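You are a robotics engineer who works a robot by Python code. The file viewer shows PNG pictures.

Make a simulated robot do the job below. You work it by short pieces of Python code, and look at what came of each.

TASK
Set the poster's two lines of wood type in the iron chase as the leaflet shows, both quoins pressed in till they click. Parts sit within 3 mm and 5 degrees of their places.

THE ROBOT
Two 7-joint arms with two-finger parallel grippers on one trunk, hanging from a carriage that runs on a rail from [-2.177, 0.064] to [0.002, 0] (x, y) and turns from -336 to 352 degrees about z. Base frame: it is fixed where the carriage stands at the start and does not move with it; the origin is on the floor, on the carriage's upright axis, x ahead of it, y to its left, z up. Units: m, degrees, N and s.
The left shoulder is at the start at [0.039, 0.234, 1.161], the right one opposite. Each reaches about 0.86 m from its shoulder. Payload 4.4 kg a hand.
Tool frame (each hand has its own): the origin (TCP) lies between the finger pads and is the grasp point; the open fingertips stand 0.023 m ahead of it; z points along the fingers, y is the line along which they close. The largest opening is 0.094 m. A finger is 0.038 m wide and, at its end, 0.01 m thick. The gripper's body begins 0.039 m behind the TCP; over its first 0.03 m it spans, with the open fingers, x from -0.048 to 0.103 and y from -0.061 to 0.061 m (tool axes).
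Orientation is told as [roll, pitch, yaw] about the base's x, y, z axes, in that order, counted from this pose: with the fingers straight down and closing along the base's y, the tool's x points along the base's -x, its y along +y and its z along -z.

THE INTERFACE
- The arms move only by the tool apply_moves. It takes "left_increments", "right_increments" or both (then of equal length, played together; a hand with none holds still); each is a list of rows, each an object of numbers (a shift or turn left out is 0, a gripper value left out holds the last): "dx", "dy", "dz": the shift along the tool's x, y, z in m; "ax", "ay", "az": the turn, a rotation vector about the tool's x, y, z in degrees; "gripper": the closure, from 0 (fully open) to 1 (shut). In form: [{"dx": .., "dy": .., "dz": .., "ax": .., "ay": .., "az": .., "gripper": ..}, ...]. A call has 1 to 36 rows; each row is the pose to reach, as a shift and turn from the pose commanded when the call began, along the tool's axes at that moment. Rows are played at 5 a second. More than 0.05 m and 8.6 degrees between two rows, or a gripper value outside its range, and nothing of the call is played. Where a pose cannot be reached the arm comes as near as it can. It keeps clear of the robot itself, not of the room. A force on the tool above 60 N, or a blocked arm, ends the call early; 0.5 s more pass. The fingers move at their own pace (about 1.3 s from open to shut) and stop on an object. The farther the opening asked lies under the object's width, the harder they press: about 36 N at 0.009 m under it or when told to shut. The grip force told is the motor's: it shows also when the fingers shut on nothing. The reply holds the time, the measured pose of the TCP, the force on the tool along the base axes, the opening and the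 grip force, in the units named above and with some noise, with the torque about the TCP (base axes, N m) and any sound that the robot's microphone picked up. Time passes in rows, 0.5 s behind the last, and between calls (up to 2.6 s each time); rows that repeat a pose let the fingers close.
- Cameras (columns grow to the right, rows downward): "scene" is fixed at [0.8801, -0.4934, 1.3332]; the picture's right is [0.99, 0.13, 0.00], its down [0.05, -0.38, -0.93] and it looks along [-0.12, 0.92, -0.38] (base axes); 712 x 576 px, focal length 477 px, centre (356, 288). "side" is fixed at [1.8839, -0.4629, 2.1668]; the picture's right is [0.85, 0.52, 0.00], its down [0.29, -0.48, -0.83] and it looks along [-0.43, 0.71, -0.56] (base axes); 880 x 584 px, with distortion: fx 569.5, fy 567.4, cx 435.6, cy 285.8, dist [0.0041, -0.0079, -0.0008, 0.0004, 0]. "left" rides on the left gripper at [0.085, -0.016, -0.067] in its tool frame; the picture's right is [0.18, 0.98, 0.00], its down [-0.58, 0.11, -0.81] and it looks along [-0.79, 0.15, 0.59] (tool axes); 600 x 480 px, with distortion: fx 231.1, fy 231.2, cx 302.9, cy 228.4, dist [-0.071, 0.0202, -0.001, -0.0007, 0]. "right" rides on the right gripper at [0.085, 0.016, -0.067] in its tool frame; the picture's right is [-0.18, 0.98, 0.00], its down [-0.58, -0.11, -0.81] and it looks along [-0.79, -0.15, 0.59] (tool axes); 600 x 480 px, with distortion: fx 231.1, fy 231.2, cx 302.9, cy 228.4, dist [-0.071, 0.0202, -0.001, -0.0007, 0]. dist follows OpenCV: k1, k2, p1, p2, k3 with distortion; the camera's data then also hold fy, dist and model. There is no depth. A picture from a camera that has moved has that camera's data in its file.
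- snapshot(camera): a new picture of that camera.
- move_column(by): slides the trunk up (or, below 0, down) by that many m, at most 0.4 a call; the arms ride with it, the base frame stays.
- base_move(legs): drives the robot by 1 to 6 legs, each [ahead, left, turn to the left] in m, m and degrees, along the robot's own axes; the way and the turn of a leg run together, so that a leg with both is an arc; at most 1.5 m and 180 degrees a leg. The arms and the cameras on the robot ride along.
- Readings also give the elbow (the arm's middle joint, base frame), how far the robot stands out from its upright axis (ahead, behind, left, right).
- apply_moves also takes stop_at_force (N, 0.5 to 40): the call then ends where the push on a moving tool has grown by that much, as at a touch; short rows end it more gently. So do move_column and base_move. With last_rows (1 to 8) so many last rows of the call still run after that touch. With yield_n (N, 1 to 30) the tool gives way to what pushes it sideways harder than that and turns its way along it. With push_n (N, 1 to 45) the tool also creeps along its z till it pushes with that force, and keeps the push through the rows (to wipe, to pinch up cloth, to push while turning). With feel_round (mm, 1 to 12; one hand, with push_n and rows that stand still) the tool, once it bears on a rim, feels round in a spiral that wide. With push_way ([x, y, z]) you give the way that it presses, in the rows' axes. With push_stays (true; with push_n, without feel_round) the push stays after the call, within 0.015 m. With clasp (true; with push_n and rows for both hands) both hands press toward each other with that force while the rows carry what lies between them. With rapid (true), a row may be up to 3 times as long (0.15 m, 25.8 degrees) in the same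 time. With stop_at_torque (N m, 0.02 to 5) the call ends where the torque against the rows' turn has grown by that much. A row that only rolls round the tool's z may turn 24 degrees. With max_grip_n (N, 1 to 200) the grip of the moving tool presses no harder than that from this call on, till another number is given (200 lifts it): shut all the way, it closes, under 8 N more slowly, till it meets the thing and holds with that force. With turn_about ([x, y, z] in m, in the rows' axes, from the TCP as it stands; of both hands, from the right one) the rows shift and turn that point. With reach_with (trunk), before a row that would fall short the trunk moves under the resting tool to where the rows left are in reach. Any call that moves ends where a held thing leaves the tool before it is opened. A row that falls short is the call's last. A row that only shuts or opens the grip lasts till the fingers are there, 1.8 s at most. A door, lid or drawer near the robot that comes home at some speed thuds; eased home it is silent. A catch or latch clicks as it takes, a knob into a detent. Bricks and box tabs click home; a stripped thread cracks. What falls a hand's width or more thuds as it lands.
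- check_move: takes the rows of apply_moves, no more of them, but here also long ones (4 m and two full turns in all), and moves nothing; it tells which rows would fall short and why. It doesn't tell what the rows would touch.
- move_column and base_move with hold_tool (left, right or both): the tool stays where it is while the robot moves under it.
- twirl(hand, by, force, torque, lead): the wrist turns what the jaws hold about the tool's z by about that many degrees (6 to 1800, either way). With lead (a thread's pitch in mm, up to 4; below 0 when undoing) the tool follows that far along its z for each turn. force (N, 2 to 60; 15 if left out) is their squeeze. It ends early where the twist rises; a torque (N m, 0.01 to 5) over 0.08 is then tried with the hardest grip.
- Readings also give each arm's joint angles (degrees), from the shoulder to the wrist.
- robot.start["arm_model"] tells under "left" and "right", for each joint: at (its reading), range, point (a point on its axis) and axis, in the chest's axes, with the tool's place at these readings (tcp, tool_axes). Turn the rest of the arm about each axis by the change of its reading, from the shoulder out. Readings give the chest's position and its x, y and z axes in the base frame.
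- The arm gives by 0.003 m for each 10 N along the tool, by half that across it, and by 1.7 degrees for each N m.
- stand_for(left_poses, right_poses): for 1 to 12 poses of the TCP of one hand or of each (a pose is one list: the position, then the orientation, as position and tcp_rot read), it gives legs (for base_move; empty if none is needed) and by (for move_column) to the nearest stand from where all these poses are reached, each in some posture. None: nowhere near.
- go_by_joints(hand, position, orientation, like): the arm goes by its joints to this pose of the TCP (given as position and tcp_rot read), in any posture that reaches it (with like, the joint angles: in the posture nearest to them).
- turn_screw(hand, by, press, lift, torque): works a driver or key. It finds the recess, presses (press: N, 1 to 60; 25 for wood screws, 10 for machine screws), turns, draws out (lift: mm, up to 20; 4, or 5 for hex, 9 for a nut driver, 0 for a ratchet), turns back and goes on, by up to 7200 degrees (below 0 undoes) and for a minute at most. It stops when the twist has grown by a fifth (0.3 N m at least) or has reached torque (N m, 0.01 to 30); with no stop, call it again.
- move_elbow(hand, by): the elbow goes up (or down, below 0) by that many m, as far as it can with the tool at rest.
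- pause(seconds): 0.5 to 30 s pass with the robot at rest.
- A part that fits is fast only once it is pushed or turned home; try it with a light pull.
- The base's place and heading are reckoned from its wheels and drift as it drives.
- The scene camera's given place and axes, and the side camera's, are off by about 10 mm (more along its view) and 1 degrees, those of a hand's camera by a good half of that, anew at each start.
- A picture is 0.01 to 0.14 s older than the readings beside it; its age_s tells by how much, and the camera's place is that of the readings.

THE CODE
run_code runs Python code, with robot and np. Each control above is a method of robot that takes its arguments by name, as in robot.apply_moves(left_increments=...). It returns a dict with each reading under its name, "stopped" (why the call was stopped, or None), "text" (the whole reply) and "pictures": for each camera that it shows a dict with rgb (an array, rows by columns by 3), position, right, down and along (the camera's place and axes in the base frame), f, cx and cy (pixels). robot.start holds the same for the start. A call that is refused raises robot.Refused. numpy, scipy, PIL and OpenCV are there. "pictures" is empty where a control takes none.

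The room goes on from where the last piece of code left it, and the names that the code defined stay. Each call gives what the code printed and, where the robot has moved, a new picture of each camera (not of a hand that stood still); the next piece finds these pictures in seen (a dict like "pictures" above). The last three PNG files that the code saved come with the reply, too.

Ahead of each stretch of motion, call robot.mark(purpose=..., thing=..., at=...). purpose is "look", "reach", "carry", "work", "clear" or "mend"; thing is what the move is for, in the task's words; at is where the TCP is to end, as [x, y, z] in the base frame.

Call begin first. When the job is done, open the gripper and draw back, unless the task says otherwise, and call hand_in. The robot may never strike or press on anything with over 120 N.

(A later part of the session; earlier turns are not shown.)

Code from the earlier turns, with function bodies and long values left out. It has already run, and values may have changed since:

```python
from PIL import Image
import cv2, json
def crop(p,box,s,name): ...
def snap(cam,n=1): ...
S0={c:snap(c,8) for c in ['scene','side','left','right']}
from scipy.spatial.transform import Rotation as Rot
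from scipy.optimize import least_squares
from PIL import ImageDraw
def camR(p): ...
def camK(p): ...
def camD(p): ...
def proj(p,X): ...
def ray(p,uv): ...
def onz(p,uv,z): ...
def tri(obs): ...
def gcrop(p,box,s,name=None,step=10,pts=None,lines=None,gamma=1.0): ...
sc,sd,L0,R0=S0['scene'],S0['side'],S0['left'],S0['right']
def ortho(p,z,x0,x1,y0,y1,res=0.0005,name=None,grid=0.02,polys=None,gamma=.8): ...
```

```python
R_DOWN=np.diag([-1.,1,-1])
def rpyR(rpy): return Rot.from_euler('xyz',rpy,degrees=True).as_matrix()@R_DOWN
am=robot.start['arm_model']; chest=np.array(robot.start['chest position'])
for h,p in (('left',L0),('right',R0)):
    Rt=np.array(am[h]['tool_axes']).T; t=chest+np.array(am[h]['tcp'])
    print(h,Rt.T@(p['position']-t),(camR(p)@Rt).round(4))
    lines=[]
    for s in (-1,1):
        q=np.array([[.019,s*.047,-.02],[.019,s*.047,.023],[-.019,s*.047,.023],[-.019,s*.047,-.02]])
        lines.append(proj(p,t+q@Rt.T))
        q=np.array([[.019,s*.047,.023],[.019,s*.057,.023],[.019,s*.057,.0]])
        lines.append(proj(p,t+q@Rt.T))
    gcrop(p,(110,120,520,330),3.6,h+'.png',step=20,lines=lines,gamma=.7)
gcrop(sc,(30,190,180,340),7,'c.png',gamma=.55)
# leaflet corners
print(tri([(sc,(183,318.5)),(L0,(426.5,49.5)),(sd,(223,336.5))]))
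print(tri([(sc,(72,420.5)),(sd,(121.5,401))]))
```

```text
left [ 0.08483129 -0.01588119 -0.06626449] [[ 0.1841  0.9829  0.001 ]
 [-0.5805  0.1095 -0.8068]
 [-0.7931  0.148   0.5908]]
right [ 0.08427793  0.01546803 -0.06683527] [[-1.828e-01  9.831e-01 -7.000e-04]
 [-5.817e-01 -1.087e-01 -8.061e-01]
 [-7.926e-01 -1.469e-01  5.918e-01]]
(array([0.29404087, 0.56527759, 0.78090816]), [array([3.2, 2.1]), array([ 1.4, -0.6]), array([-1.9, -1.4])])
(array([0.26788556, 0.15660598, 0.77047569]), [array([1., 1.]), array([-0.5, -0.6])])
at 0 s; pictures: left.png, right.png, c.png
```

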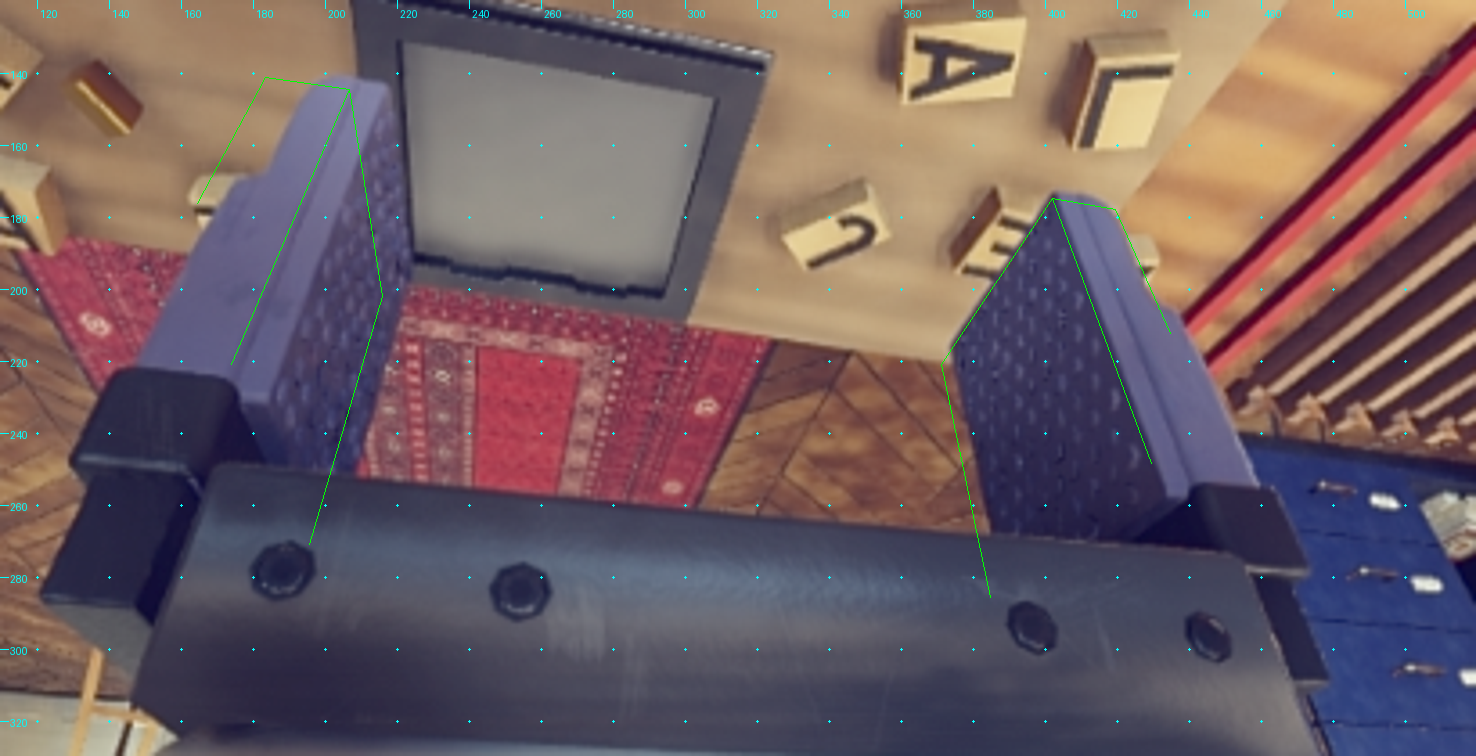

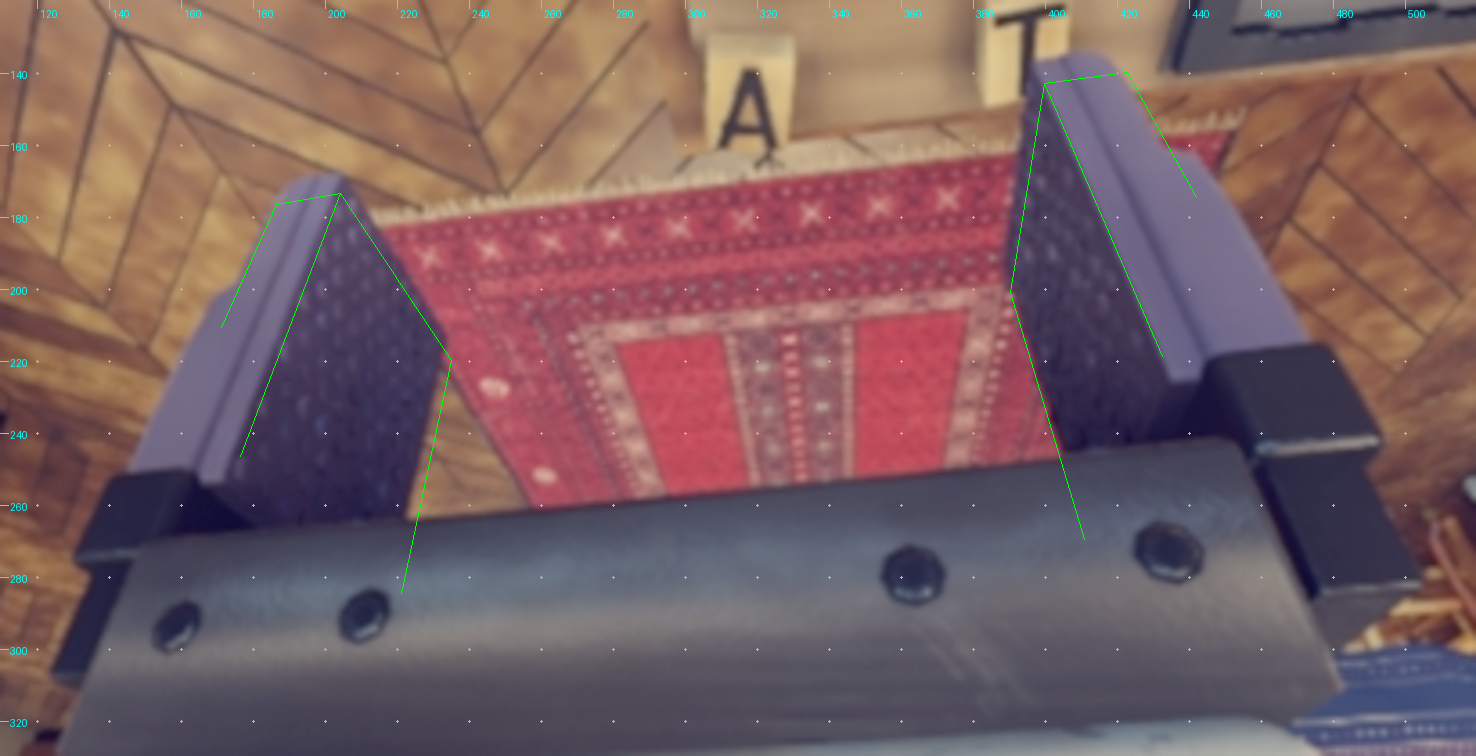

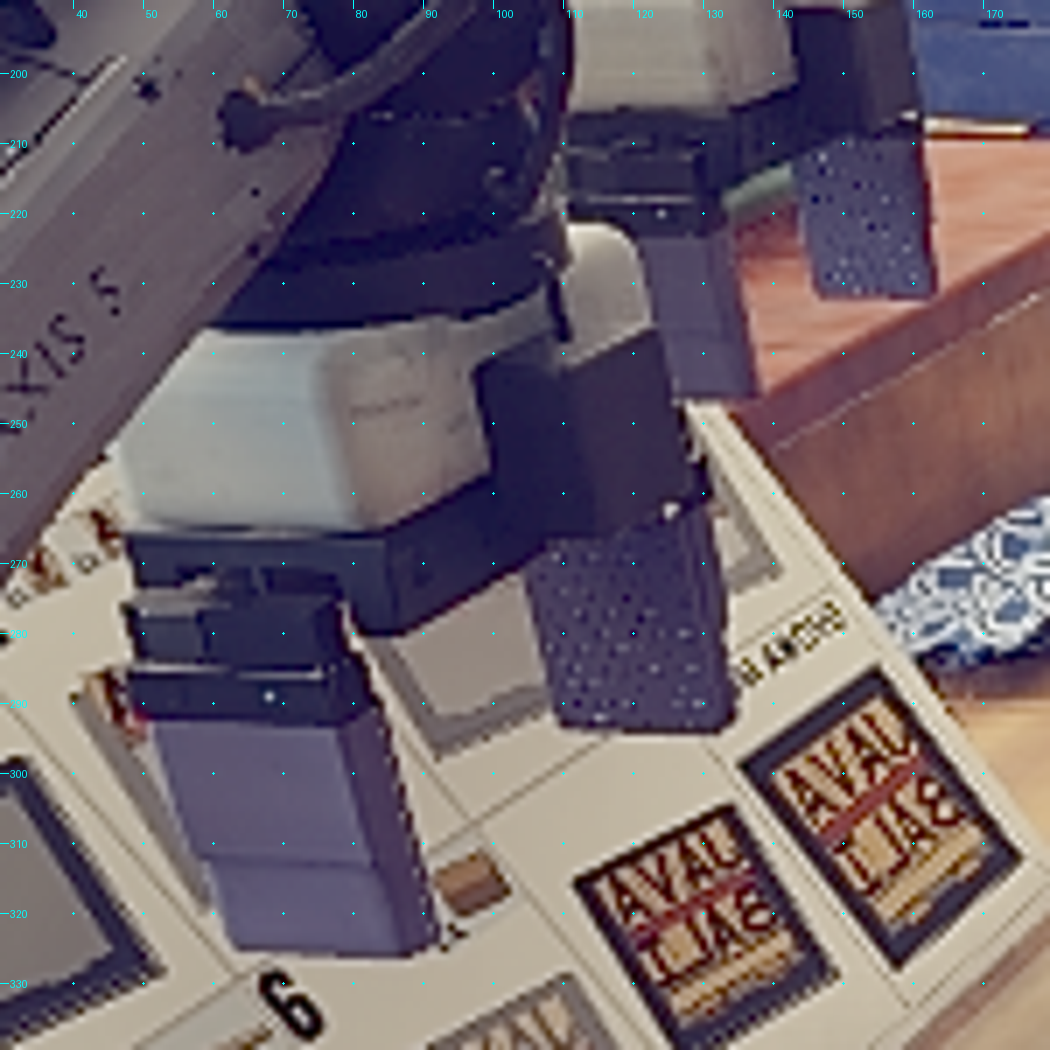

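```python
def corr(p,c):
    q=dict(p); R=camR(p)
    q['position']=np.array(p['position'])+R.T@c[3:6]
    R2=Rot.from_rotvec(c[:3]).as_matrix().T@R
    q['right'],q['down'],q['along']=R2
    return q
def o2px(p,uv,z=0.81,x0=0.26,y0=0.0,res=0.0005):
    return proj(p,np.array([x0+uv[1]*res,y0+uv[0]*res,z]))
C0={'scene':sc,'side':sd,'left':L0,'right':R0}
rp=lambda u,v:(250+u/4-.5,v/4-.5)
obs=[
 {'scene':(195.3,369.2),'left':(219.7,130.3),'side':(191.8,388.5),'right':rp(974,56)},
 {'scene':(223.7,335.0),'left':(309.3,146.8),'side':(226.8,364.2)},
 {'scene':(283.2,338.8),'left':(294,202.5),'side':(254,379.5),'right':rp(1192,472)},
 {'scene':(263,374.5),'left':(223,192.5),'side':(219.3,406),'right':rp(808,520)},
 {'scene':(183,318.5),'left':(426.5,49.5),'side':(223,336.5)},
]
oo=[
 {'left':(281,321),'side':(281,333),'scene':(286,308),'r':(395,62)},
 {'left':(183,319),'side':(177,333),'scene':(186,311),'r':(214,100)},
 {'left':(412,320),'side':(411,338),'scene':(422,303)},
 {'left':(335,307),'side':(333,322),'scene':(343,288)},
 {'left':(1139,322),'side':(1150,354),'scene':(1199,292)},
 {'left':(1047,349),'side':(1049,383),'scene':(1088,324)},
 {'left':(1019,279),'side':(1031,306),'scene':(1069,249)},
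 {'left':(1022,570),'side':(1016,602),'scene':(1071,548)},
 {'left':(978,196),'side':(979,232),'scene':(1013,175)},
 {'left':(1261,195),'side':(1269,229),'scene':(1318,160)},
 {'left':(193,530),'side':(184,545),'scene':(198,526),'r':(286,462)},
 {'left':(1325,107),'side':(1338,198),'scene':(1338,120)},
 {'left':(333,516),'side':(322,544),'scene':(331,510),'r':(467,412)},
]
for o in oo:
    e={k:o2px(C0[k],v) for k,v in o.items() if k!='r'}
    if 'r' in o: e['right']=rp(*o['r'])
    obs.append(e)
names=['scene','side','left','right']
X0=np.array([tri([(C0[k],v) for k,v in o.items()])[0] for o in obs])
sig={'scene':[.01,.01,.01,.007,.007,.012],'side':[.01,.01,.01,.007,.007,.012],'left':[.006]*3+[.0035]*3,'right':[.006]*3+[.0035]*3}
tL=chest+np.array(am['left']['tcp']);tR=chest+np.array(am['right']['tcp'])
known=[('left',tL+R_DOWN@[.019,-.047,.023],(217.3,142.3)),('left',tL+R_DOWN@[.019,.047,.023],(402,173)),('left',tL+R_DOWN@[-.019,.047,.023],(373,218)),
 ('right',tR+R_DOWN@[.019,.047,.023],(396.5,136)),('right',tR+R_DOWN@[.019,-.047,.023],(204.5,167)),('right',tR+R_DOWN@[-.019,-.047,.023],(233,215)),
 ('scene',tL+R_DOWN@[.019,.047,.023],(145.7,232)),('scene',tR+R_DOWN@[.019,.047,.023],(108.7,293.6))]
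def res(v):
    cs={k:corr(C0[k],v[6*i:6*i+6]) for i,k in enumerate(names)};X=v[24:].reshape(-1,3)
    r=[v[6*i:6*i+6]/sig[k] for i,k in enumerate(names)]
    for o,x in zip(obs,X):
        for k,uv in o.items(): r.append((proj(cs[k],x)-uv)/.5)
    for k,x,uv in known: r.append((proj(cs[k],x)-uv)/1.5)
    r.append((X[:4,2]-X[:4,2].mean())/.0003); ii=[5,6,7,8,9,10,11,12,15]; r.append((X[ii,2]-X[ii,2].mean())/.0003)
    return np.concatenate(r)
s=least_squares(res,np.r_[np.zeros(24),X0.ravel()],loss='soft_l1')
print(s.cost,s.x[:24].reshape(4,6).round(4)); print(s.x[24:].reshape(-1,3).round(4))
CC={k:s.x[6*i:6*i+6] for i,k in enumerate(names)}
C1={k:corr(C0[k],CC[k]) for k in names}
zt=s.x[24:].reshape(-1,3)[5,2]
ims=[np.array(ortho(C1[k],zt,0.26,0.68,0.02,0.76)) for k in ['left','side','scene']]
Image.fromarray(ims[0]).save('a.png');Image.fromarray(ims[1]).save('b.png')
gcrop(sd,(20,220,260,420),5,'c.png',gamma=.7)
```

```text
34.04937014854394 [[-0.0121  0.0044  0.0066  0.0012 -0.0001 -0.0002]
 [ 0.0053 -0.0061 -0.0112  0.0006  0.0006 -0.0018]
 [-0.0031  0.0009 -0.0019 -0.0028  0.0022 -0.0056]
 [ 0.0034 -0.0002  0.0031  0.0008  0.0037 -0.0011]]
[[0.4512 0.2943 0.8018]
 [0.4548 0.4405 0.8019]
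 [0.5965 0.4371 0.8019]
 [0.5928 0.2908 0.8018]
 [0.2941 0.5634 0.7785]
 [0.4229 0.1326 0.8095]
 [0.4222 0.0825 0.8095]
 [0.4222 0.1991 0.8095]
 [0.4154 0.1601 0.8096]
 [0.4232 0.5705 0.8095]
 [0.4366 0.5226 0.8094]
 [0.4011 0.5091 0.8095]
 [0.548  0.5094 0.8095]
 [0.3601 0.4887 0.8059]
 [0.3582 0.6325 0.8082]
 [0.5301 0.088  0.8096]
 [0.3185 0.683  0.7875]
 [0.5245 0.1554 0.8076]]
at 0 s; pictures: a.png, b.png, c.png
```

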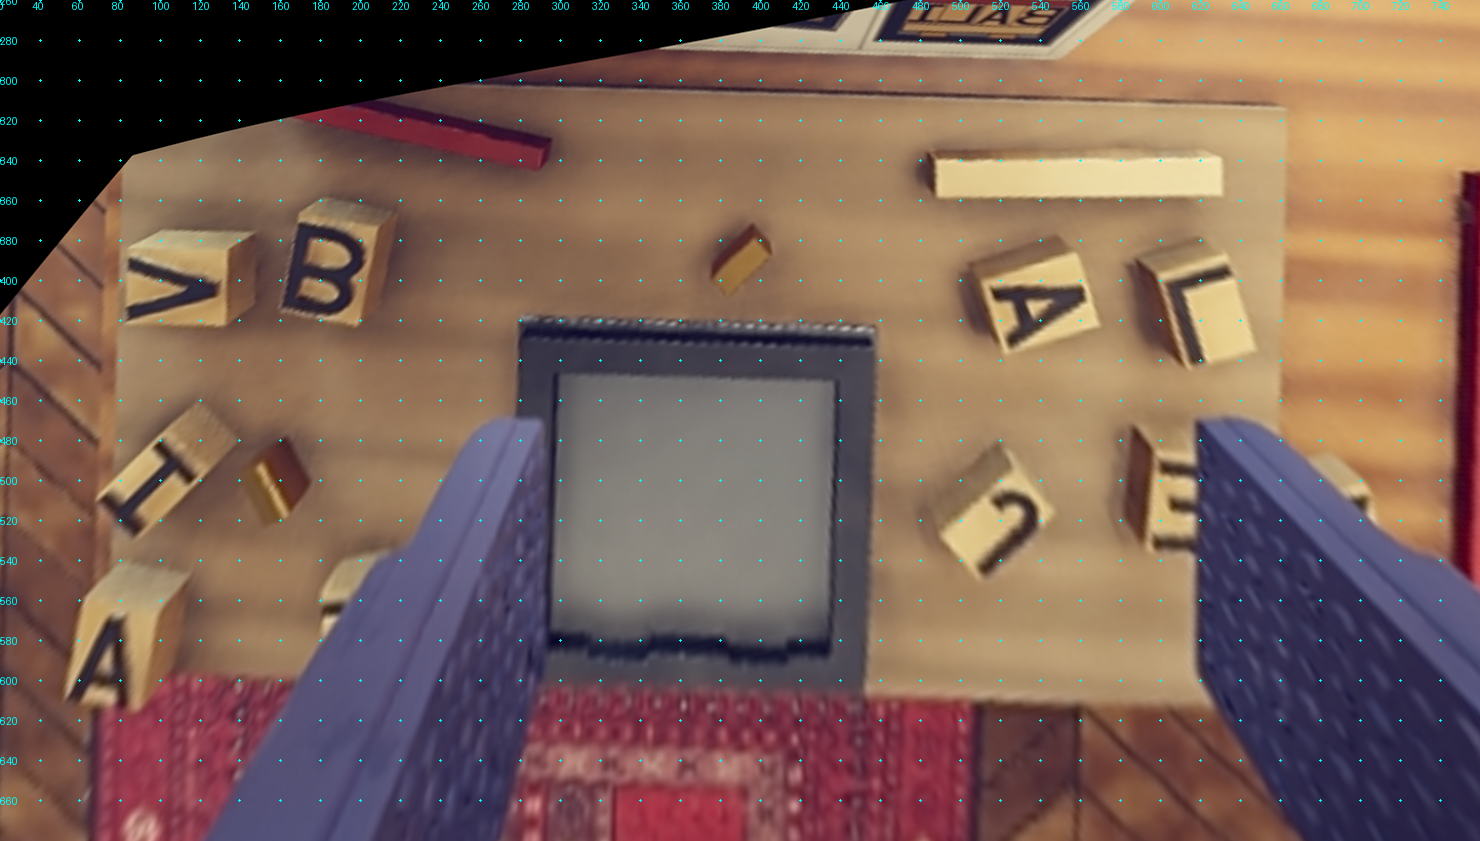

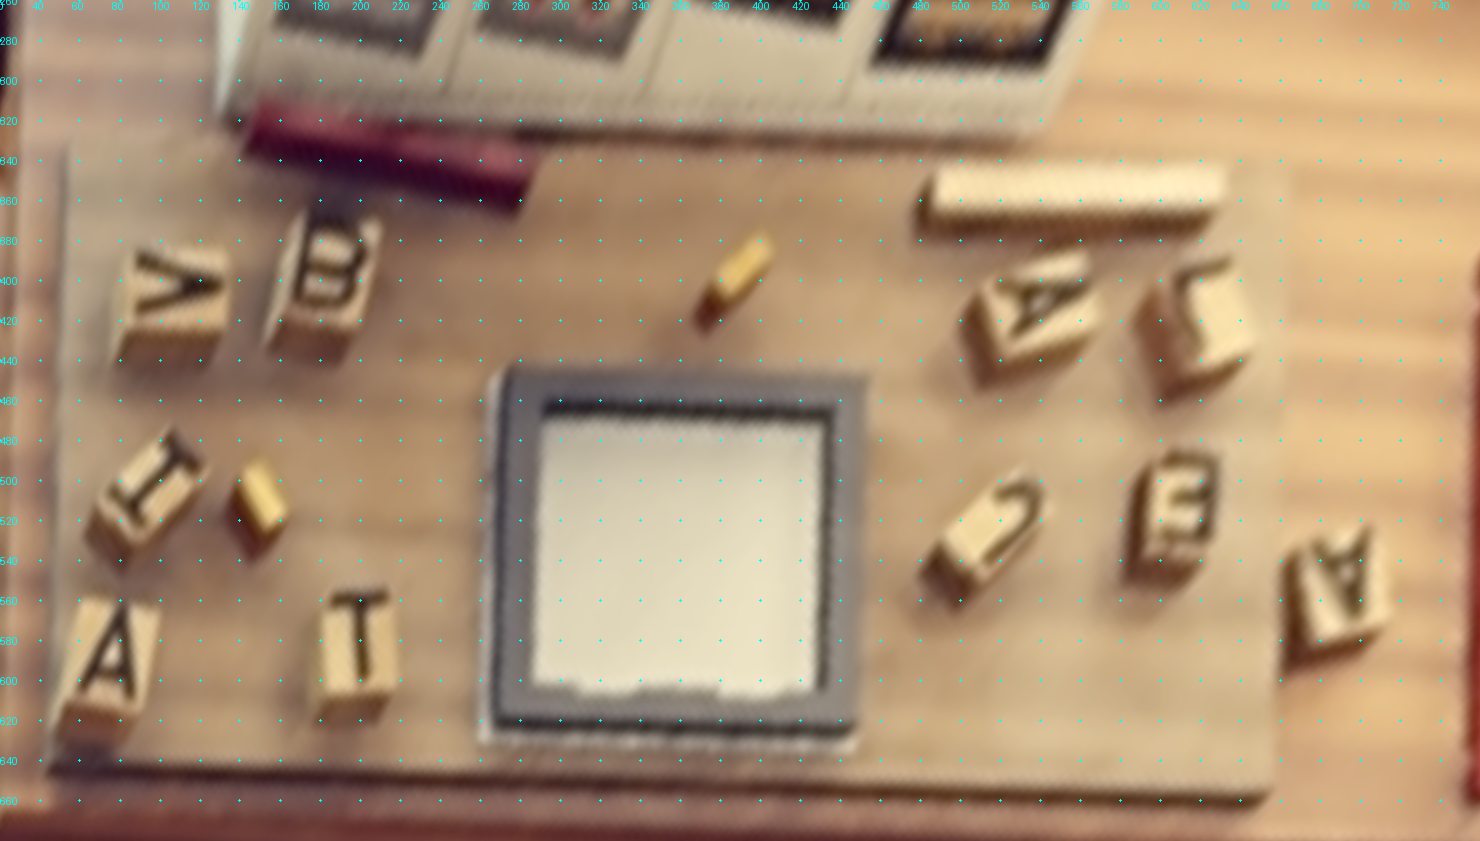

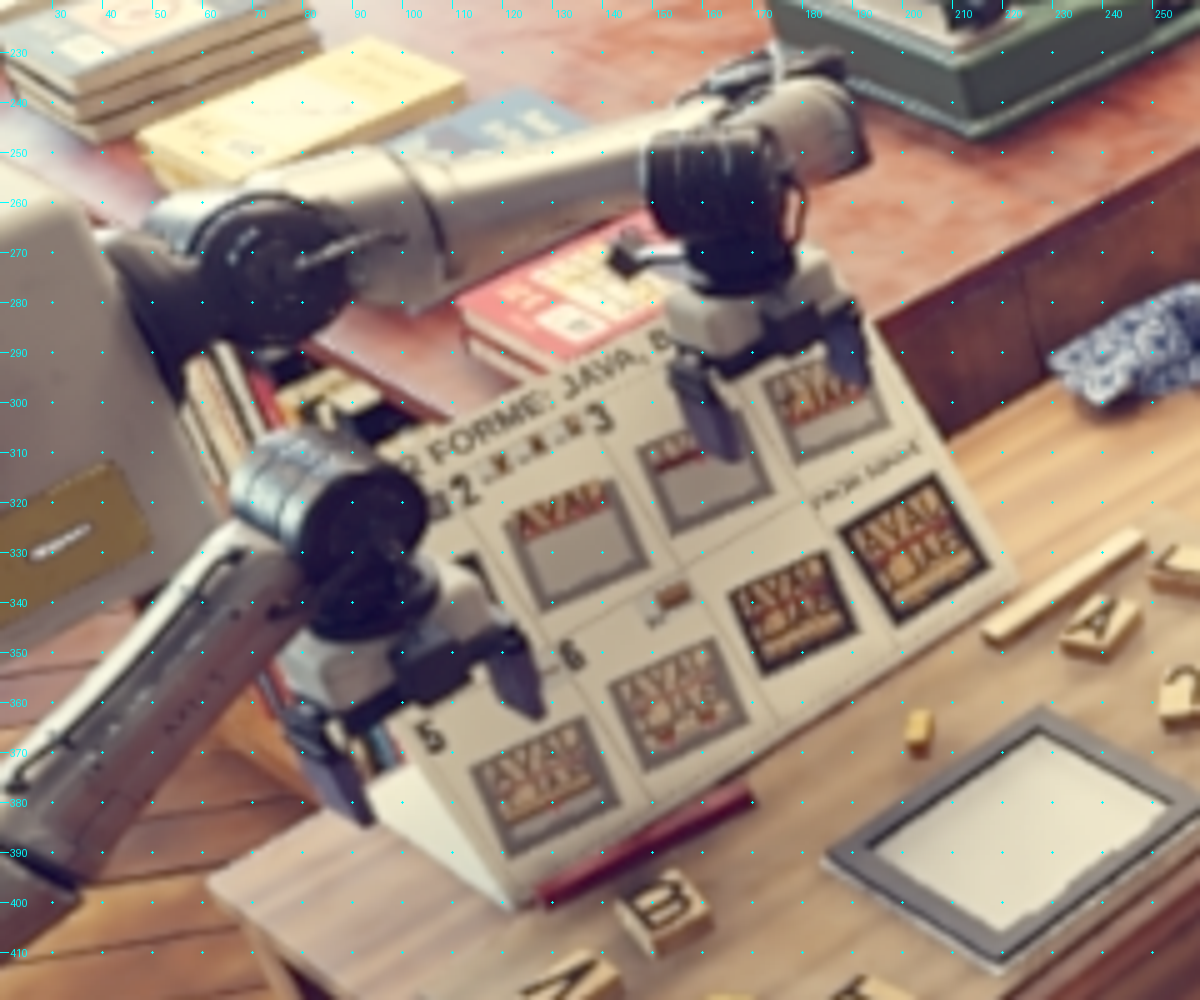

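```python
c_sc,c_sd=C1['scene'],C1['side']
LP=[tri([(c_sc,a),(c_sd,b)]) for a,b in [((135,298.7),(187,325.5)),((155,284.5),(206.3,314)),((175.5,312),(217.5,333)),((157.8,328.2),(199,344.8)),((111,315),(165,338)),((134,304.3),(184.7,329.3)),((72,420.5),(121.5,401)),((47,370),(113.5,372.5)),((66.7,402.5),(121,391)),((32.7,297.5),(114,330))]]
for a in LP: print(a[0].round(3),a[1])
Q=np.array([a[0] for a in LP]); cL=Q.mean(0); nL=np.linalg.svd(Q-cL)[2][2]; nL*=np.sign(nL[0]); print(cL,nL)
def onplane(p,uv,c,n):
    d=ray(p,uv);t=((c-p['position'])@n)/(d@n);return p['position']+d*t[:,None]
print(onplane(c_sd,[(95,308),(152,283),(194,284),(223,336.5),(121.5,401)],cL,nL).round(3))
def FK(q,h='left'):
    m=am[h]; R=np.eye(3); t=np.zeros(3); pts=[]
    for i in range(7):
        a=np.array(m['axis'][i]);p=np.array(m['point'][i]); Ri=Rot.from_rotvec(a/np.linalg.norm(a)*np.radians(q[i]-m['at'][i])).as_matrix()
        pts.append(R@p+t)
        t=R@(p-Ri@p)+t; R=R@Ri
    return R@np.array(m['tcp'])+t, R@np.array(m['tool_axes']).T, np.array(pts)
def yawR(y): return rpyR([0,0,y])
def rel(p0,R0_,p,R,g=None):
    d=R0_.T@(np.array(p)-p0); a=Rot.from_matrix(R0_.T@R).as_rotvec(degrees=True)
    r=dict(dx=float(d[0]),dy=float(d[1]),dz=float(d[2]),ax=float(a[0]),ay=float(a[1]),az=float(a[2]))
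    if g is not None: r['gripper']=float(g)
    return r
for nm,p,y in [('A3',(.547,.695,.815),-75),('A3',(.547,.695,.86),-75),('A1',(.585,.078,.822),79),('J',(.52,.518,.822),45),('L',(.417,.623,.822),-73),('reg',(.325,.22,.82),80),('V',(.403,.108,.822),0)]:
    r=robot.check_move(left_increments=[rel(tL,R_DOWN,p,yawR(y))]); print(nm,r['text'])
print(robot.stand_for(left_poses=[[.547,.695,.815,0,0,-75],[.585,.078,.822,0,0,79],[.325,.22,.82,0,0,80],[.59,.4,.82,0,0,0]])['text'])
```

```text
[0.235 0.465 0.872] [array([0.3, 0.2]), array([-0.1, -0.2])]
[0.241 0.548 0.874] [array([0.2, 0.2]), array([-0.1, -0.1])]
[0.284 0.546 0.801] [array([-0.1, -0.1]), array([0. , 0.1])]
[0.278 0.464 0.797] [array([-0.2, -0.2]), array([0.1, 0.2])]
[0.232 0.374 0.873] [array([0.2, 0.2]), array([-0.1, -0.1])]
[0.239 0.45  0.865] [array([0., 0.]), array([-0., -0.])]
[0.278 0.143 0.777] [array([-0.8, -0.8]), array([0.3, 0.5])]
[0.231 0.173 0.861] [array([-0.3, -0.2]), array([0.1, 0.1])]
[0.263 0.16  0.803] [array([-0.6, -0.5]), array([0.2, 0.3])]
[0.175 0.247 0.969] [array([-0., -0.]), array([0., 0.])]
[0.24557638 0.35698436 0.84930888] [ 0.87005893 -0.03649707  0.49159477]
[[0.127 0.236 1.049]
 [0.141 0.438 1.041]
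 [0.182 0.569 0.978]
 [0.293 0.559 0.78 ]
 [0.277 0.144 0.778]]
A3 left hand would fall short: row 1 (row 1: the arm is stretched; short by 0.007 m and 1.0 degrees; the last pose is in reach with the trunk moved by -0.05 m; with reach_with the robot looks for a place from which the rows are in reach)
A3 every row is in reach
A1 every row is in reach
J every row is in reach
L every row is in reach
reg every row is in reach
V every row is in reach
legs: None
by: None
at 0 s; pictures: scene, side
```

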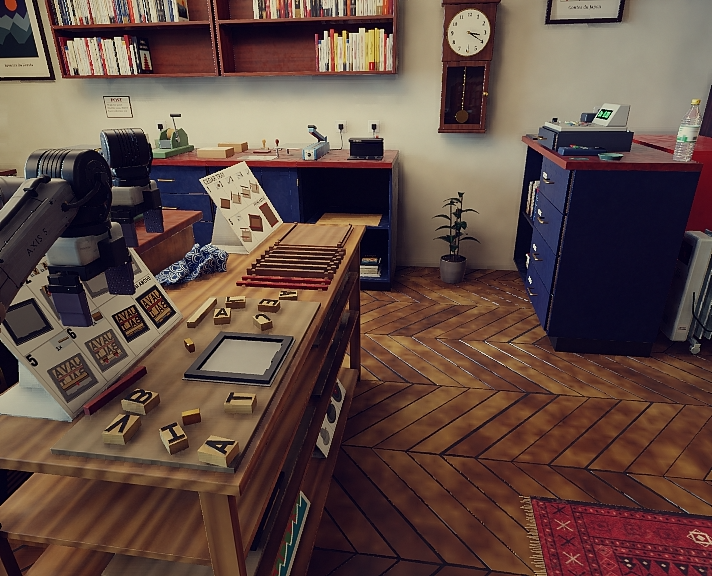

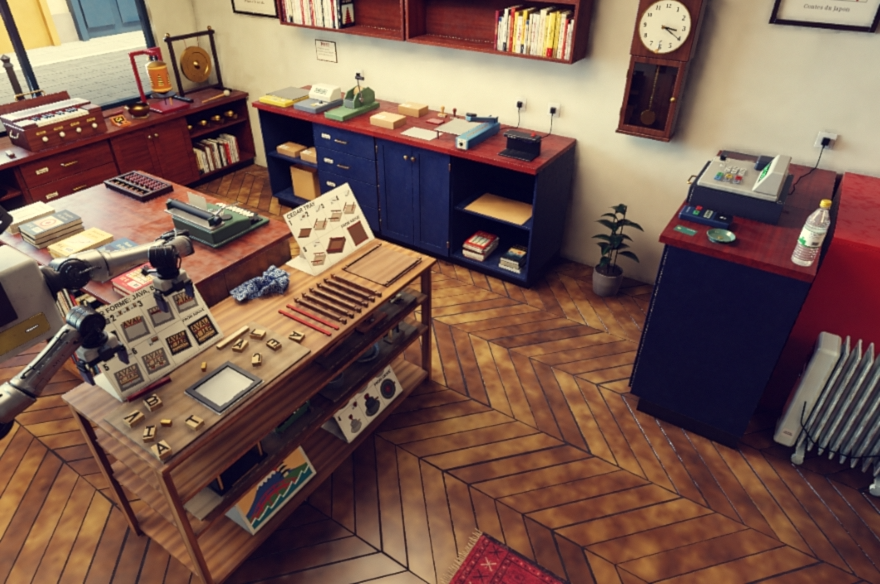

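```python
from scipy.ndimage import map_coordinates, gaussian_filter
M=dict(zm=.789,ztab=.780,tp=.002,hc=.010,ch_x=.5238,ch_y=.3657,ch_a=np.radians(-1.4),Wi=.146,Di=.142,ww=.018,nd=.003,nw=.032,ny=.036,pm=.003,
 Lb=.050,Hb=.020,wA=.038,wV=.038,wJ=.030,wB=.039,wL=.036,wI=.030,wT=.038,wE=.038,Lr=.144,wr=.012,hr=.016,Lf=.144,wf=.018,hf=.016,Lq=.030,wq=.012,hq=.018)
INST={}
def add(n,kind,x,y,a,z='zm'):
    INST[n]=dict(kind=kind,z=z); M[n+'_x']=x;M[n+'_y']=y;M[n+'_a']=np.radians(a)
add('A1','A',.586,.076,169);add('V','V',.4035,.1075,-91);add('A2','A',.412,.540,106);add('A3','A',.547,.697,15,'ztab')
add('J','J',.5215,.518,-52);add('B','B',.394,.184,-10);add('L','L',.4165,.623,17);add('I','I',.503,.093,138)
add('T','T',.578,.198,3);add('E','E',.511,.612,0);add('R','R',.323,.2205,78);add('F','F',.350,.560,90.3);add('Q1','Q',.3925,.390,130);add('Q2','Q',.510,.151,32)
for k in names:
    for i in range(6): M['%s%d'%(k,i)]=CC[k][i]
def dims(m,kind):
    if kind=='R': return m['Lr'],m['wr'],m['hr']
    if kind=='F': return m['Lf'],m['wf'],m['hf']
    if kind=='Q': return m['Lq'],m['wq'],m['hq']
    return m['Lb'],m['w'+kind],m['Hb']
def Rz(a): c,s=np.cos(a),np.sin(a); return np.array([[c,-s,0],[s,c,0],[0,0,1.]])
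def zof(m,n):
    z=INST[n]['z']; return m['zm']+m['tp'] if z=='bed' else m[z]
SQ=np.array([[1,1],[-1,1],[-1,-1],[1,-1.]])
def boxv(c,R,L,W,z0,z1):
    v=np.r_[np.c_[SQ*[L/2,W/2],np.full(4,z1)],np.c_[SQ*[L/2,W/2],np.full(4,z0)]]
    return v@R.T+c
BE=[(0,1),(1,2),(2,3),(3,0),(4,5),(5,6),(6,7),(7,4),(0,4),(1,5),(2,6),(3,7)]
def frame(m,n):
    R=Rz(m[n+'_a'])
    if n+'_r' in m: R=R@Rot.from_rotvec([m[n+'_r'],m[n+'_p'],0]).as_matrix()
    return np.array([m[n+'_x'],m[n+'_y'],0. if n.startswith('ch') else zof(m,n)]),R
def verts(m,n):
    c,R=frame(m,n)
    if n.startswith('ch'):
        zb=m['zm']+m['tp'];z1=zb+m['hc'];D=m['Di']/2;W=m['Wi']/2;nd=m['nd'];a=m['ny']-m['nw']/2;b=m['ny']+m['nw']/2
        inner=np.array([[-D,-W],[-D,W],[D,W],[D,b],[D+nd,b],[D+nd,a],[D,a],[D,-a],[D+nd,-a],[D+nd,-b],[D,-b],[D,-W]])
        return np.r_[boxv(c,R,2*D+2*m['ww'],2*W+2*m['ww'],zb,z1),np.c_[inner,np.full(12,z1)]@R.T+c,np.c_[inner,np.full(12,zb)]@R.T+c]
    L,W,H=dims(m,INST[n]['kind']); return boxv(c,R,L,W,0,H)
CE=BE[:8]+[(8+i,8+(i+1)%12) for i in range(12)]+[(20+i,20+(i+1)%12) for i in range(12)]
def solids(m,ns):
    out=[]
    for n in ns:
        c,R=frame(m,n)
        if n.startswith('ch'):
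            zb=m['zm']+m['tp'];z1=zb+m['hc'];D=m['Di']/2;W=m['Wi']/2;w=m['ww'];nd=m['nd'];a=m['ny']-m['nw']/2;b=m['ny']+m['nw']/2
            for lo,hi in [((-D-w,-W-w),(-D,W+w)),((D+nd,-W-w),(D+w,W+w)),((-D-w,W),(D+w,W+w)),((-D-w,-W-w),(D+w,-W)),((D,-a),(D+w,a)),((D,b),(D+w,W+w)),((D,-W-w),(D+w,-b))]:
                out.append((c,R,np.r_[lo,zb],np.r_[hi,z1]))
        else:
            L,W,H=dims(m,INST[n]['kind']); out.append((c,R,np.array([-L/2,-W/2,0]),np.array([L/2,W/2,H])))
    return out
def visible(o,X,sol,eps=5e-5):
    vis=np.ones(len(X),bool)
    for c,R,lo,hi in sol:
        a=(o-c)@R; d=(X-c)@R-a; d[np.abs(d)<1e-12]=1e-12
        t1=(lo+eps-a)/d;t2=(hi-eps-a)/d
        tn=np.minimum(t1,t2).max(1);tf=np.maximum(t1,t2).min(1)
        vis&=~((tn<tf)&(tn<1)&(tf>0))
    return vis
IM=[]
HE={'left':(np.array([.085,-.016,-.067]),None),'right':(np.array([.085,.016,-.067]),None)}
def _he(s):
    al=np.array([-.085,s*.016,0]);al/=np.linalg.norm(al)
    rt=np.array([s*.1836,.9830,0]); h=np.array([-.9830,s*.1836,0]); al=h*.8065+np.array([0,0,.5912]); al/=np.linalg.norm(al); rt/=np.linalg.norm(rt)
    return np.array([rt,np.cross(al,rt),al])
HE={'left':(np.array([.0847,-.0158,-.0668]),_he(1)),'right':(np.array([.0847,.0158,-.0668]),_he(-1))}
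def toolof(p,h='left'):
    Rt=camR(p).T@HE[h][1]; return np.array(p['position'])-Rt@HE[h][0],Rt
def camof(m,im):
    c=np.array([m['%s%d'%(im['cam'],i)] for i in range(6)])
    if 'im%d_0'%im['id'] in m: c=c+np.array([m['im%d_%d'%(im['id'],i)] for i in range(6)])
    return corr(im['p'],c)
def addim(cam,p,objs,width=.094,sp=.0003,sr=.001):
    im=dict(id=len(IM),cam=cam,p=p,objs=list(objs),width=width,sp=sp,sr=sr,f=np.stack([gaussian_filter(p['rgb'][...,k].astype(float),.5) for k in range(3)]))
    IM.append(im)
    if cam in HE:
        for i in range(6): M['im%d_%d'%(im['id'],i)]=0.
    return im
def gripsol(im):
    if im['cam'] not in HE: return []
    t,R=toolof(im['p'],im['cam']);w=im['width']/2;g=.0015
    return [(t,R,np.array(lo),np.array(hi)) for lo,hi in [((-.02-g,w-g,-.05),(.02+g,w+.011+g,.023+g)),((-.02-g,-w-.011-g,-.05),(.02+g,-w+g,.023+g)),
      ((-.023,w-g,-.05),(.023,w+.018,.010)),((-.023,-w-.018,-.05),(.023,-w+g,.010)),((-.05,-.075,-.2),(.036,.075,-.033))]]
def measure(m,im,rng=2.5,objs=None,step=2.5,thr=5):
    cam=camof(m,im); sol=solids(m,im['objs'])+gripsol(im); out=[]
    H,W=im['p']['rgb'].shape[:2]; ss=np.arange(-rng-1,rng+1.01,.25)
    for n in im['objs']:
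        if objs is not None and n not in objs: continue
        V=verts(m,n); uvV=proj(cam,V); E=[];T=[]
        for a,b in (CE if n.startswith('ch') else BE):
            l=np.linalg.norm(V[a]-V[b])*cam['f']/np.linalg.norm((V[a]+V[b])/2-cam['position'])
            if (uvV[[a,b]]>-300).all() and (uvV[[a,b]]<1000).all(): l=np.linalg.norm(uvV[a]-uvV[b])
            if l<5: continue
            k=max(1,int((l-4)/step)); T+=list((2+(np.arange(k)+.5)*(l-4)/k)/l); E+=[(a,b)]*k
        if not E: continue
        E=np.array(E);T=np.array(T)[:,None]; X=V[E[:,0]]*(1-T)+V[E[:,1]]*T
        uv=proj(cam,X); d=proj(cam,X+1e-3*(V[E[:,1]]-V[E[:,0]]))-uv
        cz=(X-cam['position'])@cam['along']/np.linalg.norm(X-cam['position'],axis=1)
        ok=(cz>.45)&(uv[:,0]>5)&(uv[:,0]<W-6)&(uv[:,1]>5)&(uv[:,1]<H-6)&visible(cam['position'],X,sol)
        if not ok.any(): continue
        E,T,uv,d=E[ok],T[ok],uv[ok],d[ok]; d/=np.linalg.norm(d,axis=1,keepdims=True); nn=np.c_[-d[:,1],d[:,0]]
        pr=0
        for o in (-1,0,1):
            q=uv[:,None]+nn[:,None]*ss[None,:,None]+o*d[:,None]
            pr=pr+np.stack([map_coordinates(im['f'][k],[q[...,1],q[...,0]],order=1) for k in range(3)],-1)/3
        g=np.linalg.norm(pr[:,4:]-pr[:,:-4],axis=-1); s2=ss[2:-2]
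        g=gaussian_filter(g,(0,1.2))
        pk=np.zeros_like(g,bool); pk[:,1:-1]=(g[:,1:-1]>=g[:,2:])&(g[:,1:-1]>g[:,:-2])&(g[:,1:-1]>thr)
        scv=np.where(pk,np.sqrt(g)*np.exp(-.5*(s2/(rng*.6))**2),0); j=scv.argmax(1); ii=np.arange(len(j)); ok=scv[ii,j]>0
        if not n.startswith('ch') and INST[n]['kind'] not in 'RFQ':
            top=(E<4).all(1); dark=(pr[...,0].min(1)<75)&((pr[...,0]-pr[...,2]).min(1)<12); ok&=~(top&dark)
        j=np.clip(j,1,len(s2)-2); den=g[ii,j-1]-2*g[ii,j]+g[ii,j+1]; den[den==0]=-1
        off=s2[j]+.25*.5*(g[ii,j-1]-g[ii,j+1])/den
        w=np.clip(g[ii,j]/20,.3,1)
        if ok.any(): out.append(dict(n=n,E=E[ok],T=T[ok],uv=(uv+nn*off[:,None])[ok],nn=nn[ok],w=w[ok]))
    return out
def imres(m,im,ms):
    if not ms: return np.zeros(0)
    X=[]
    for a in ms:
        V=verts(m,a['n']); X.append(V[a['E'][:,0]]*(1-a['T'])+V[a['E'][:,1]]*a['T'])
    return ((proj(camof(m,im),np.concatenate(X))-np.concatenate([a['uv'] for a in ms]))*np.concatenate([a['nn'] for a in ms])).sum(1)
def prior(k,m):
    if k.startswith('im'):
        i,j=k[2:].split('_'); return 0,(IM[int(i)]['sr'] if int(j)<3 else IM[int(i)]['sp'])
    if k[:-1] in names: return (0,sig[k[:-1]][int(k[-1])]) if k not in PRI else PRI[k]
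    if k in PRI: return PRI[k]
    return m[k],(.1 if k[-2:] in('_a','_r','_p') else .005)
PRI={'left3':(CC['left'][3],.0007),'left4':(CC['left'][4],.0007),'left5':(CC['left'][5],.001)}
def fit(m,ims,free,rngs=(3,2,1.5),objs=None,its=3,verbose=True):
    pr=np.array([prior(k,m) for k in free])
    for rng in rngs:
        MS=[measure(m,im,rng,objs) for im in ims]
        for it in range(its):
            x=np.array([m[k] for k in free]); A=np.diag(1/pr[:,1]**2); b=-(x-pr[:,0])/pr[:,1]**2; st=[]
            for im,ms in zip(ims,MS):
                r=imres(m,im,ms)
                if not len(r): st.append((0,0)); continue
                J=np.zeros((len(r),len(free))); on={a['n'] for a in ms}
                for j,k in enumerate(free):
                    if k.startswith('im'):
                        if not k.startswith('im%d_'%im['id']): continue
                    elif k[:-1] in names:
                        if k[:-1]!=im['cam']: continue
                    elif '_' in k and k.rsplit('_',1)[0] not in on: continue
                    m[k]+=1e-6; J[:,j]=(imres(m,im,ms)-r)/1e-6; m[k]-=1e-6
                w=np.concatenate([a['w'] for a in ms])/(1+(r/(.25*rng))**2)/(1.0 if im['cam']=='left' else 2.0)**2
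                A+=J.T@(J*w[:,None]); b-=J.T@(w*r); st.append((len(r),round(float(np.median(np.abs(r))),2)))
            dx=np.linalg.solve(A,b)
            for k,d in zip(free,dx): m[k]+=d
    sd_=dict(zip(free,np.sqrt(np.diag(np.linalg.inv(A)))))
    if verbose: print(st)
    return sd_
def show(m,sd_,keys=None):
    print(', '.join('%s=%.2f(%.2f)'%((k,)+((np.degrees(m[k]),np.degrees(sd_[k])) if k[-2:] in('_a','_r','_p') or ((k[:-1] in names or k.startswith('im')) and k[-1] in '012') else (m[k]*1e3,sd_[k]*1e3))) for k in (keys or sd_) if keys or not k.startswith('im')))
def overlay(m,im,box,s,name,gamma=.75):
    cam=camof(m,im); sol=solids(m,im['objs'])+gripsol(im); I=gcrop(im['p'],box,s,None,step=1000,gamma=gamma); d=ImageDraw.Draw(I)
    for n in im['objs']:
        V=verts(m,n)
        for a,b in (CE if n.startswith('ch') else BE):
            T=np.linspace(0,1,max(3,int(np.linalg.norm(V[a]-V[b])*cam['f']*s/5/np.linalg.norm(V[a]-cam['position']))))[:,None]; X=V[a]*(1-T)+V[b]*T
            cz=(X-cam['position'])@cam['along']/np.linalg.norm(X-cam['position'],axis=1)
            for u,v in proj(cam,X)[visible(cam['position'],X,sol)&(cz>.4)]:
                x,y=(u-box[0]+.5)*s,(v-box[1]+.5)*s; d.rectangle([x-.5,y-.5,x+.5,y+.5],fill=(0,255,0))
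    I.save(name)
NOW=['ch']+list(INST)
for k in names: addim(k,C0[k],NOW)
pose=lambda ns:[n+s for n in ns for s in('_x','_y','_a')]
campar=lambda ks:['%s%d'%(k,i) for k in ks for i in range(6)]
impar=lambda ims:['im%d_%d'%(im['id'],i) for im in ims if im['cam'] in HE for i in range(6)]
DIM='zm ztab tp hc Wi Di ww nd Lb Hb wA wV wJ wB wL wI wT wE Lr wr hr Lf wf hf Lq wq hq'.split()
sd_=fit(M,IM,DIM+pose(NOW)+campar(names),rngs=(2,2,1.5)); show(M,sd_)
overlay(M,IM[2],(20,0,480,220),3.4,'a.png');overlay(M,IM[0],(70,280,330,475),5.5,'b.png')
```

```text
[(700, 0.16), (402, 0.19), (922, 0.14), (614, 0.14)]
zm=788.96(1.73), ztab=780.08(2.92), tp=3.00(0.55), hc=9.01(0.37), Wi=145.68(0.68), Di=141.26(0.68), ww=18.14(0.26), nd=4.10(0.69), Lb=50.42(0.37), Hb=19.33(0.35), wA=38.60(0.55), wV=38.23(0.43), wJ=31.22(1.19), wB=40.13(0.73), wL=36.86(0.87), wI=30.50(0.56), wT=35.55(1.45), wE=37.19(3.60), Lr=143.82(2.65), wr=17.38(0.31), hr=16.16(0.79), Lf=144.57(1.30), wf=19.11(0.34), hf=16.81(0.92), Lq=29.25(1.41), wq=12.10(0.74), hq=18.71(0.94), ch_x=523.58(1.13), ch_y=365.00(1.04), ch_a=-1.58(0.21), A1_x=586.78(1.50), A1_y=74.88(1.53), A1_a=169.25(1.32), V_x=402.87(1.10), V_y=107.12(1.34), V_a=-90.93(0.62), A2_x=411.21(1.14), A2_y=540.01(1.30), A2_a=107.44(1.23), A3_x=546.22(3.59), A3_y=696.93(4.02), A3_a=14.92(5.35), J_x=521.76(1.44), J_y=518.49(1.41), J_a=-48.94(2.20), B_x=394.20(1.01), B_y=183.54(1.14), B_a=-11.08(0.96), L_x=415.35(1.31), L_y=622.90(1.64), L_a=16.86(1.40), I_x=501.64(1.28), I_y=95.34(1.41), I_a=134.50(1.06), T_x=579.26(1.48), T_y=198.33(1.44), T_a=3.56(2.56), E_x=510.84(1.77), E_y=613.31(2.26), E_a=-4.56(2.32), R_x=322.02(1.00), R_y=219.48(1.58), R_a=77.65(0.33), F_x=349.36(1.11), F_y=560.74(1.46), F_a=90.44(0.26), Q1_x=392.99(1.20), Q1_y=390.10(1.13), Q1_a=131.21(2.97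), Q2_x=507.48(1.45), Q2_y=150.86(1.37), Q2_a=30.63(3.43), scene0=-0.77(0.14), scene1=0.25(0.19), scene2=0.62(0.20), scene3=0.54(3.73), scene4=1.06(3.39), scene5=3.02(4.09), side0=0.21(0.16), side1=-0.33(0.18), side2=-0.45(0.22), side3=0.37(6.27), side4=1.10(6.35), side5=-2.76(8.22), left0=-0.05(0.16), left1=0.03(0.14), left2=-0.10(0.13), left3=-2.86(0.66), left4=2.18(0.67), left5=-5.41(0.90), right0=0.08(0.24), right1=-0.06(0.19), right2=0.17(0.18), right3=0.62(1.61), right4=1.49(1.84), right5=-0.80(1.62)
at 0 s; pictures: a.png, b.png
```

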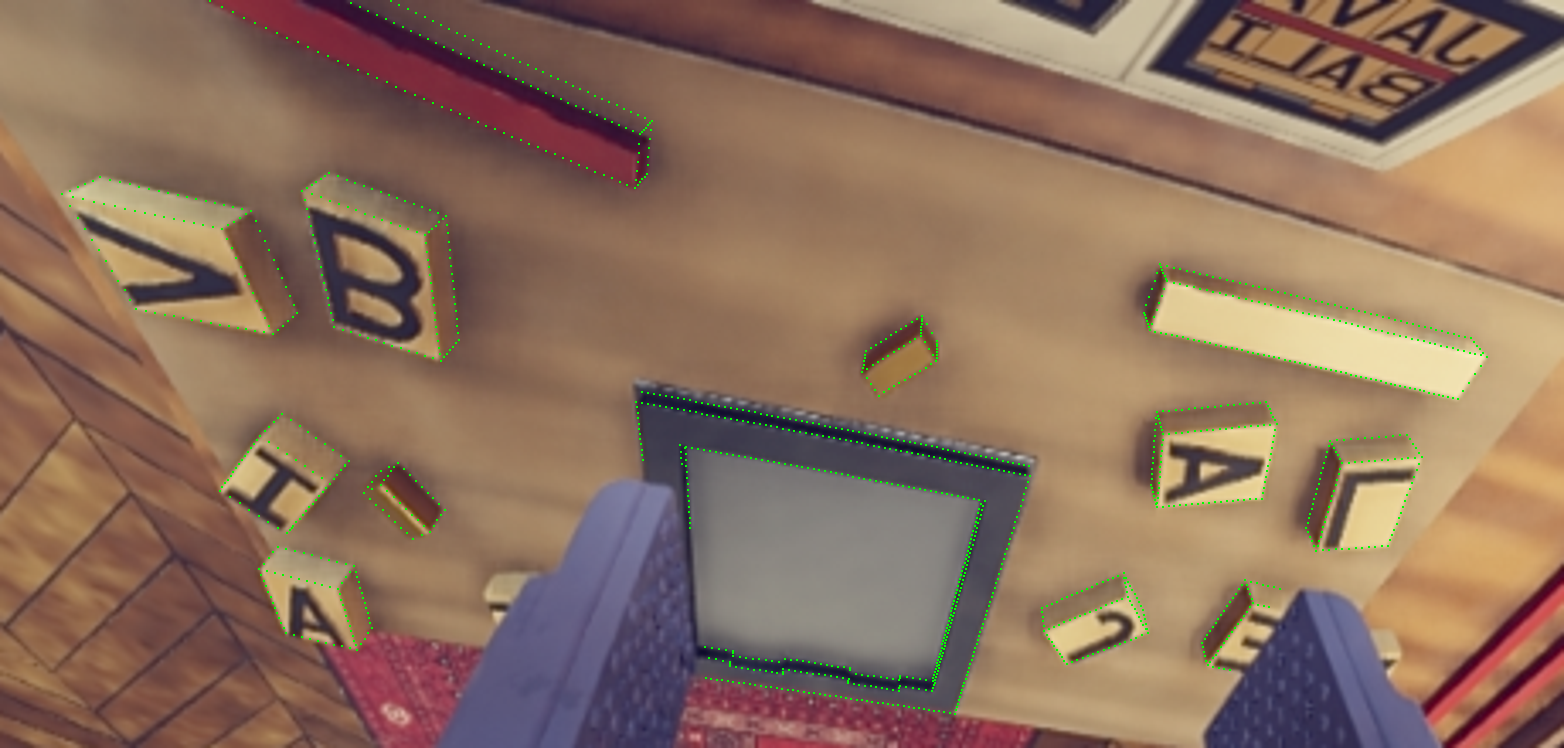

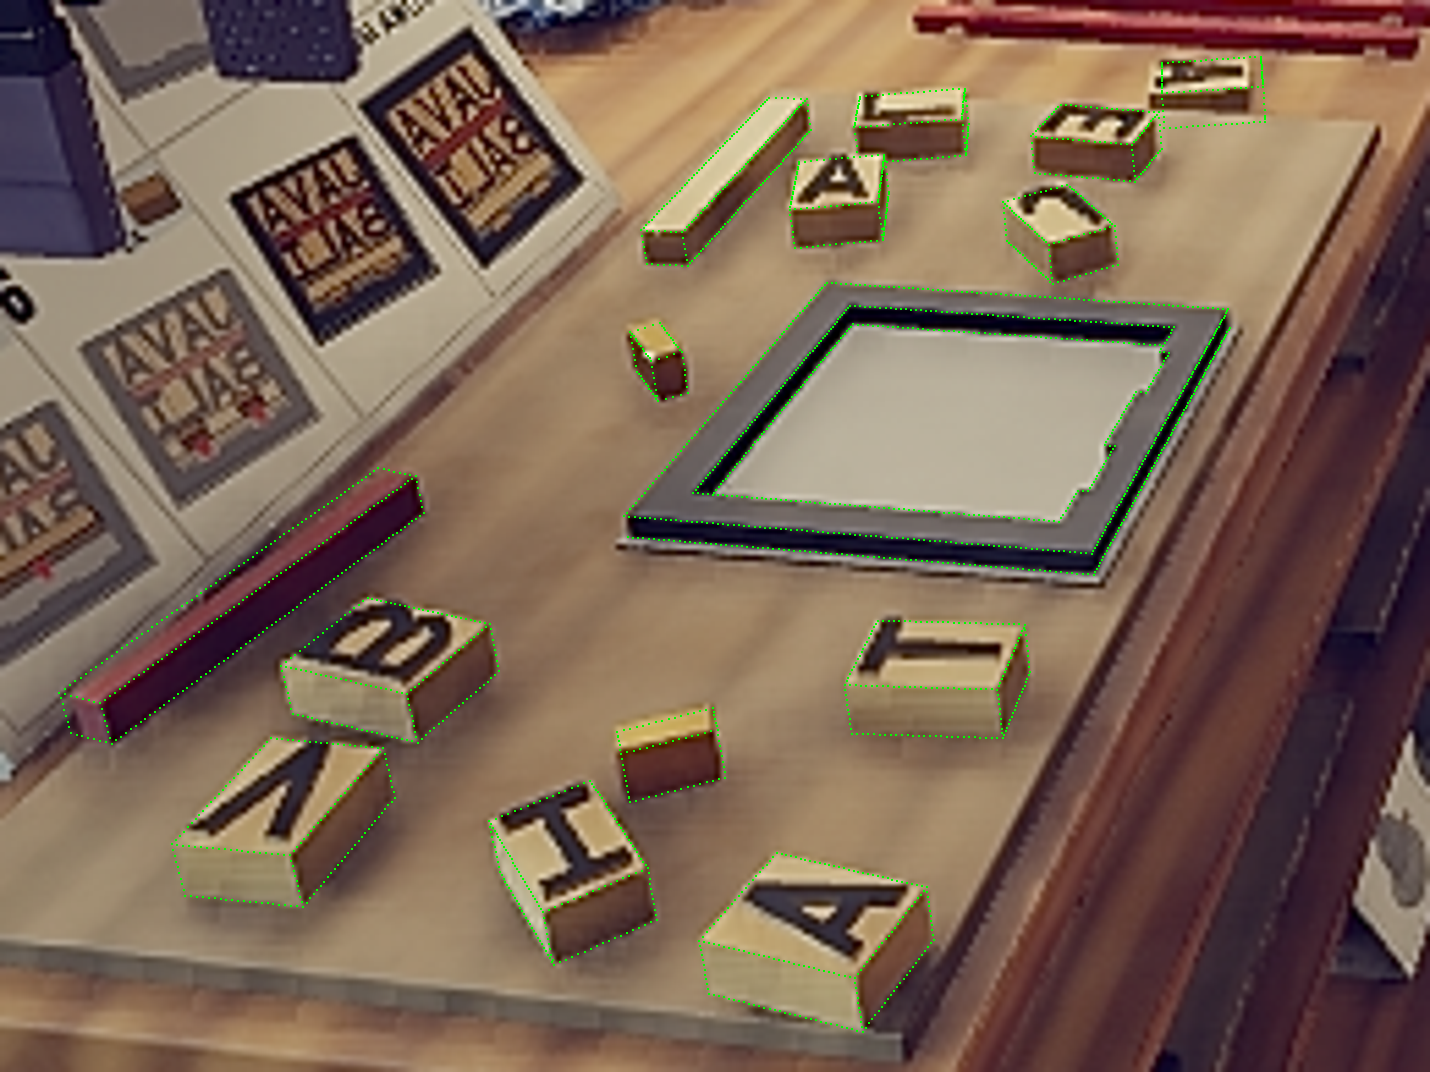

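```python
M['wr']=.010;M['R_x']=.3255;M['A3_x']=.543
sd_=fit(M,IM,DIM+pose(NOW)+campar(names),rngs=(1.5,1.5)); show(M,sd_,['wr','hr','Lr','R_x','R_y','R_a','A3_x','A3_y','A3_a'])
eL=np.cross([0,0,1],nL);eL/=np.linalg.norm(eL);dL=np.cross(eL,nL);dL*=-np.sign(dL[2])
def leaf(p,c,w,h,res):
    U,V=np.meshgrid(np.arange(-w/2,w/2,res),np.arange(-h/2,h/2,res))
    uv=proj(p,c+U[...,None]*eL+V[...,None]*dL).astype(np.float32)
    a=cv2.remap(p['rgb'],uv[...,0],uv[...,1],cv2.INTER_CUBIC); return (255*(a/255.)**.7).astype(np.uint8)
c8=Q[:4].mean(0)
Image.fromarray(np.hstack([leaf(camof(M,IM[i]),c8,.1,.1,.00015) for i in (2,0)])).save('a.png')
Image.fromarray(leaf(camof(M,IM[0]),np.array([.213,.354,.906]),.44,.32,.0003)).save('b.png')
```

```text
[(706, 0.13), (394, 0.19), (946, 0.13), (613, 0.14)]
wr=11.58(0.28), hr=16.77(0.55), Lr=144.03(2.33), R_x=324.51(0.98), R_y=218.99(1.46), R_a=77.54(0.29), A3_x=542.74(3.45), A3_y=697.02(4.02), A3_a=14.86(5.45)
at 0 s; pictures: a.png, b.png
```

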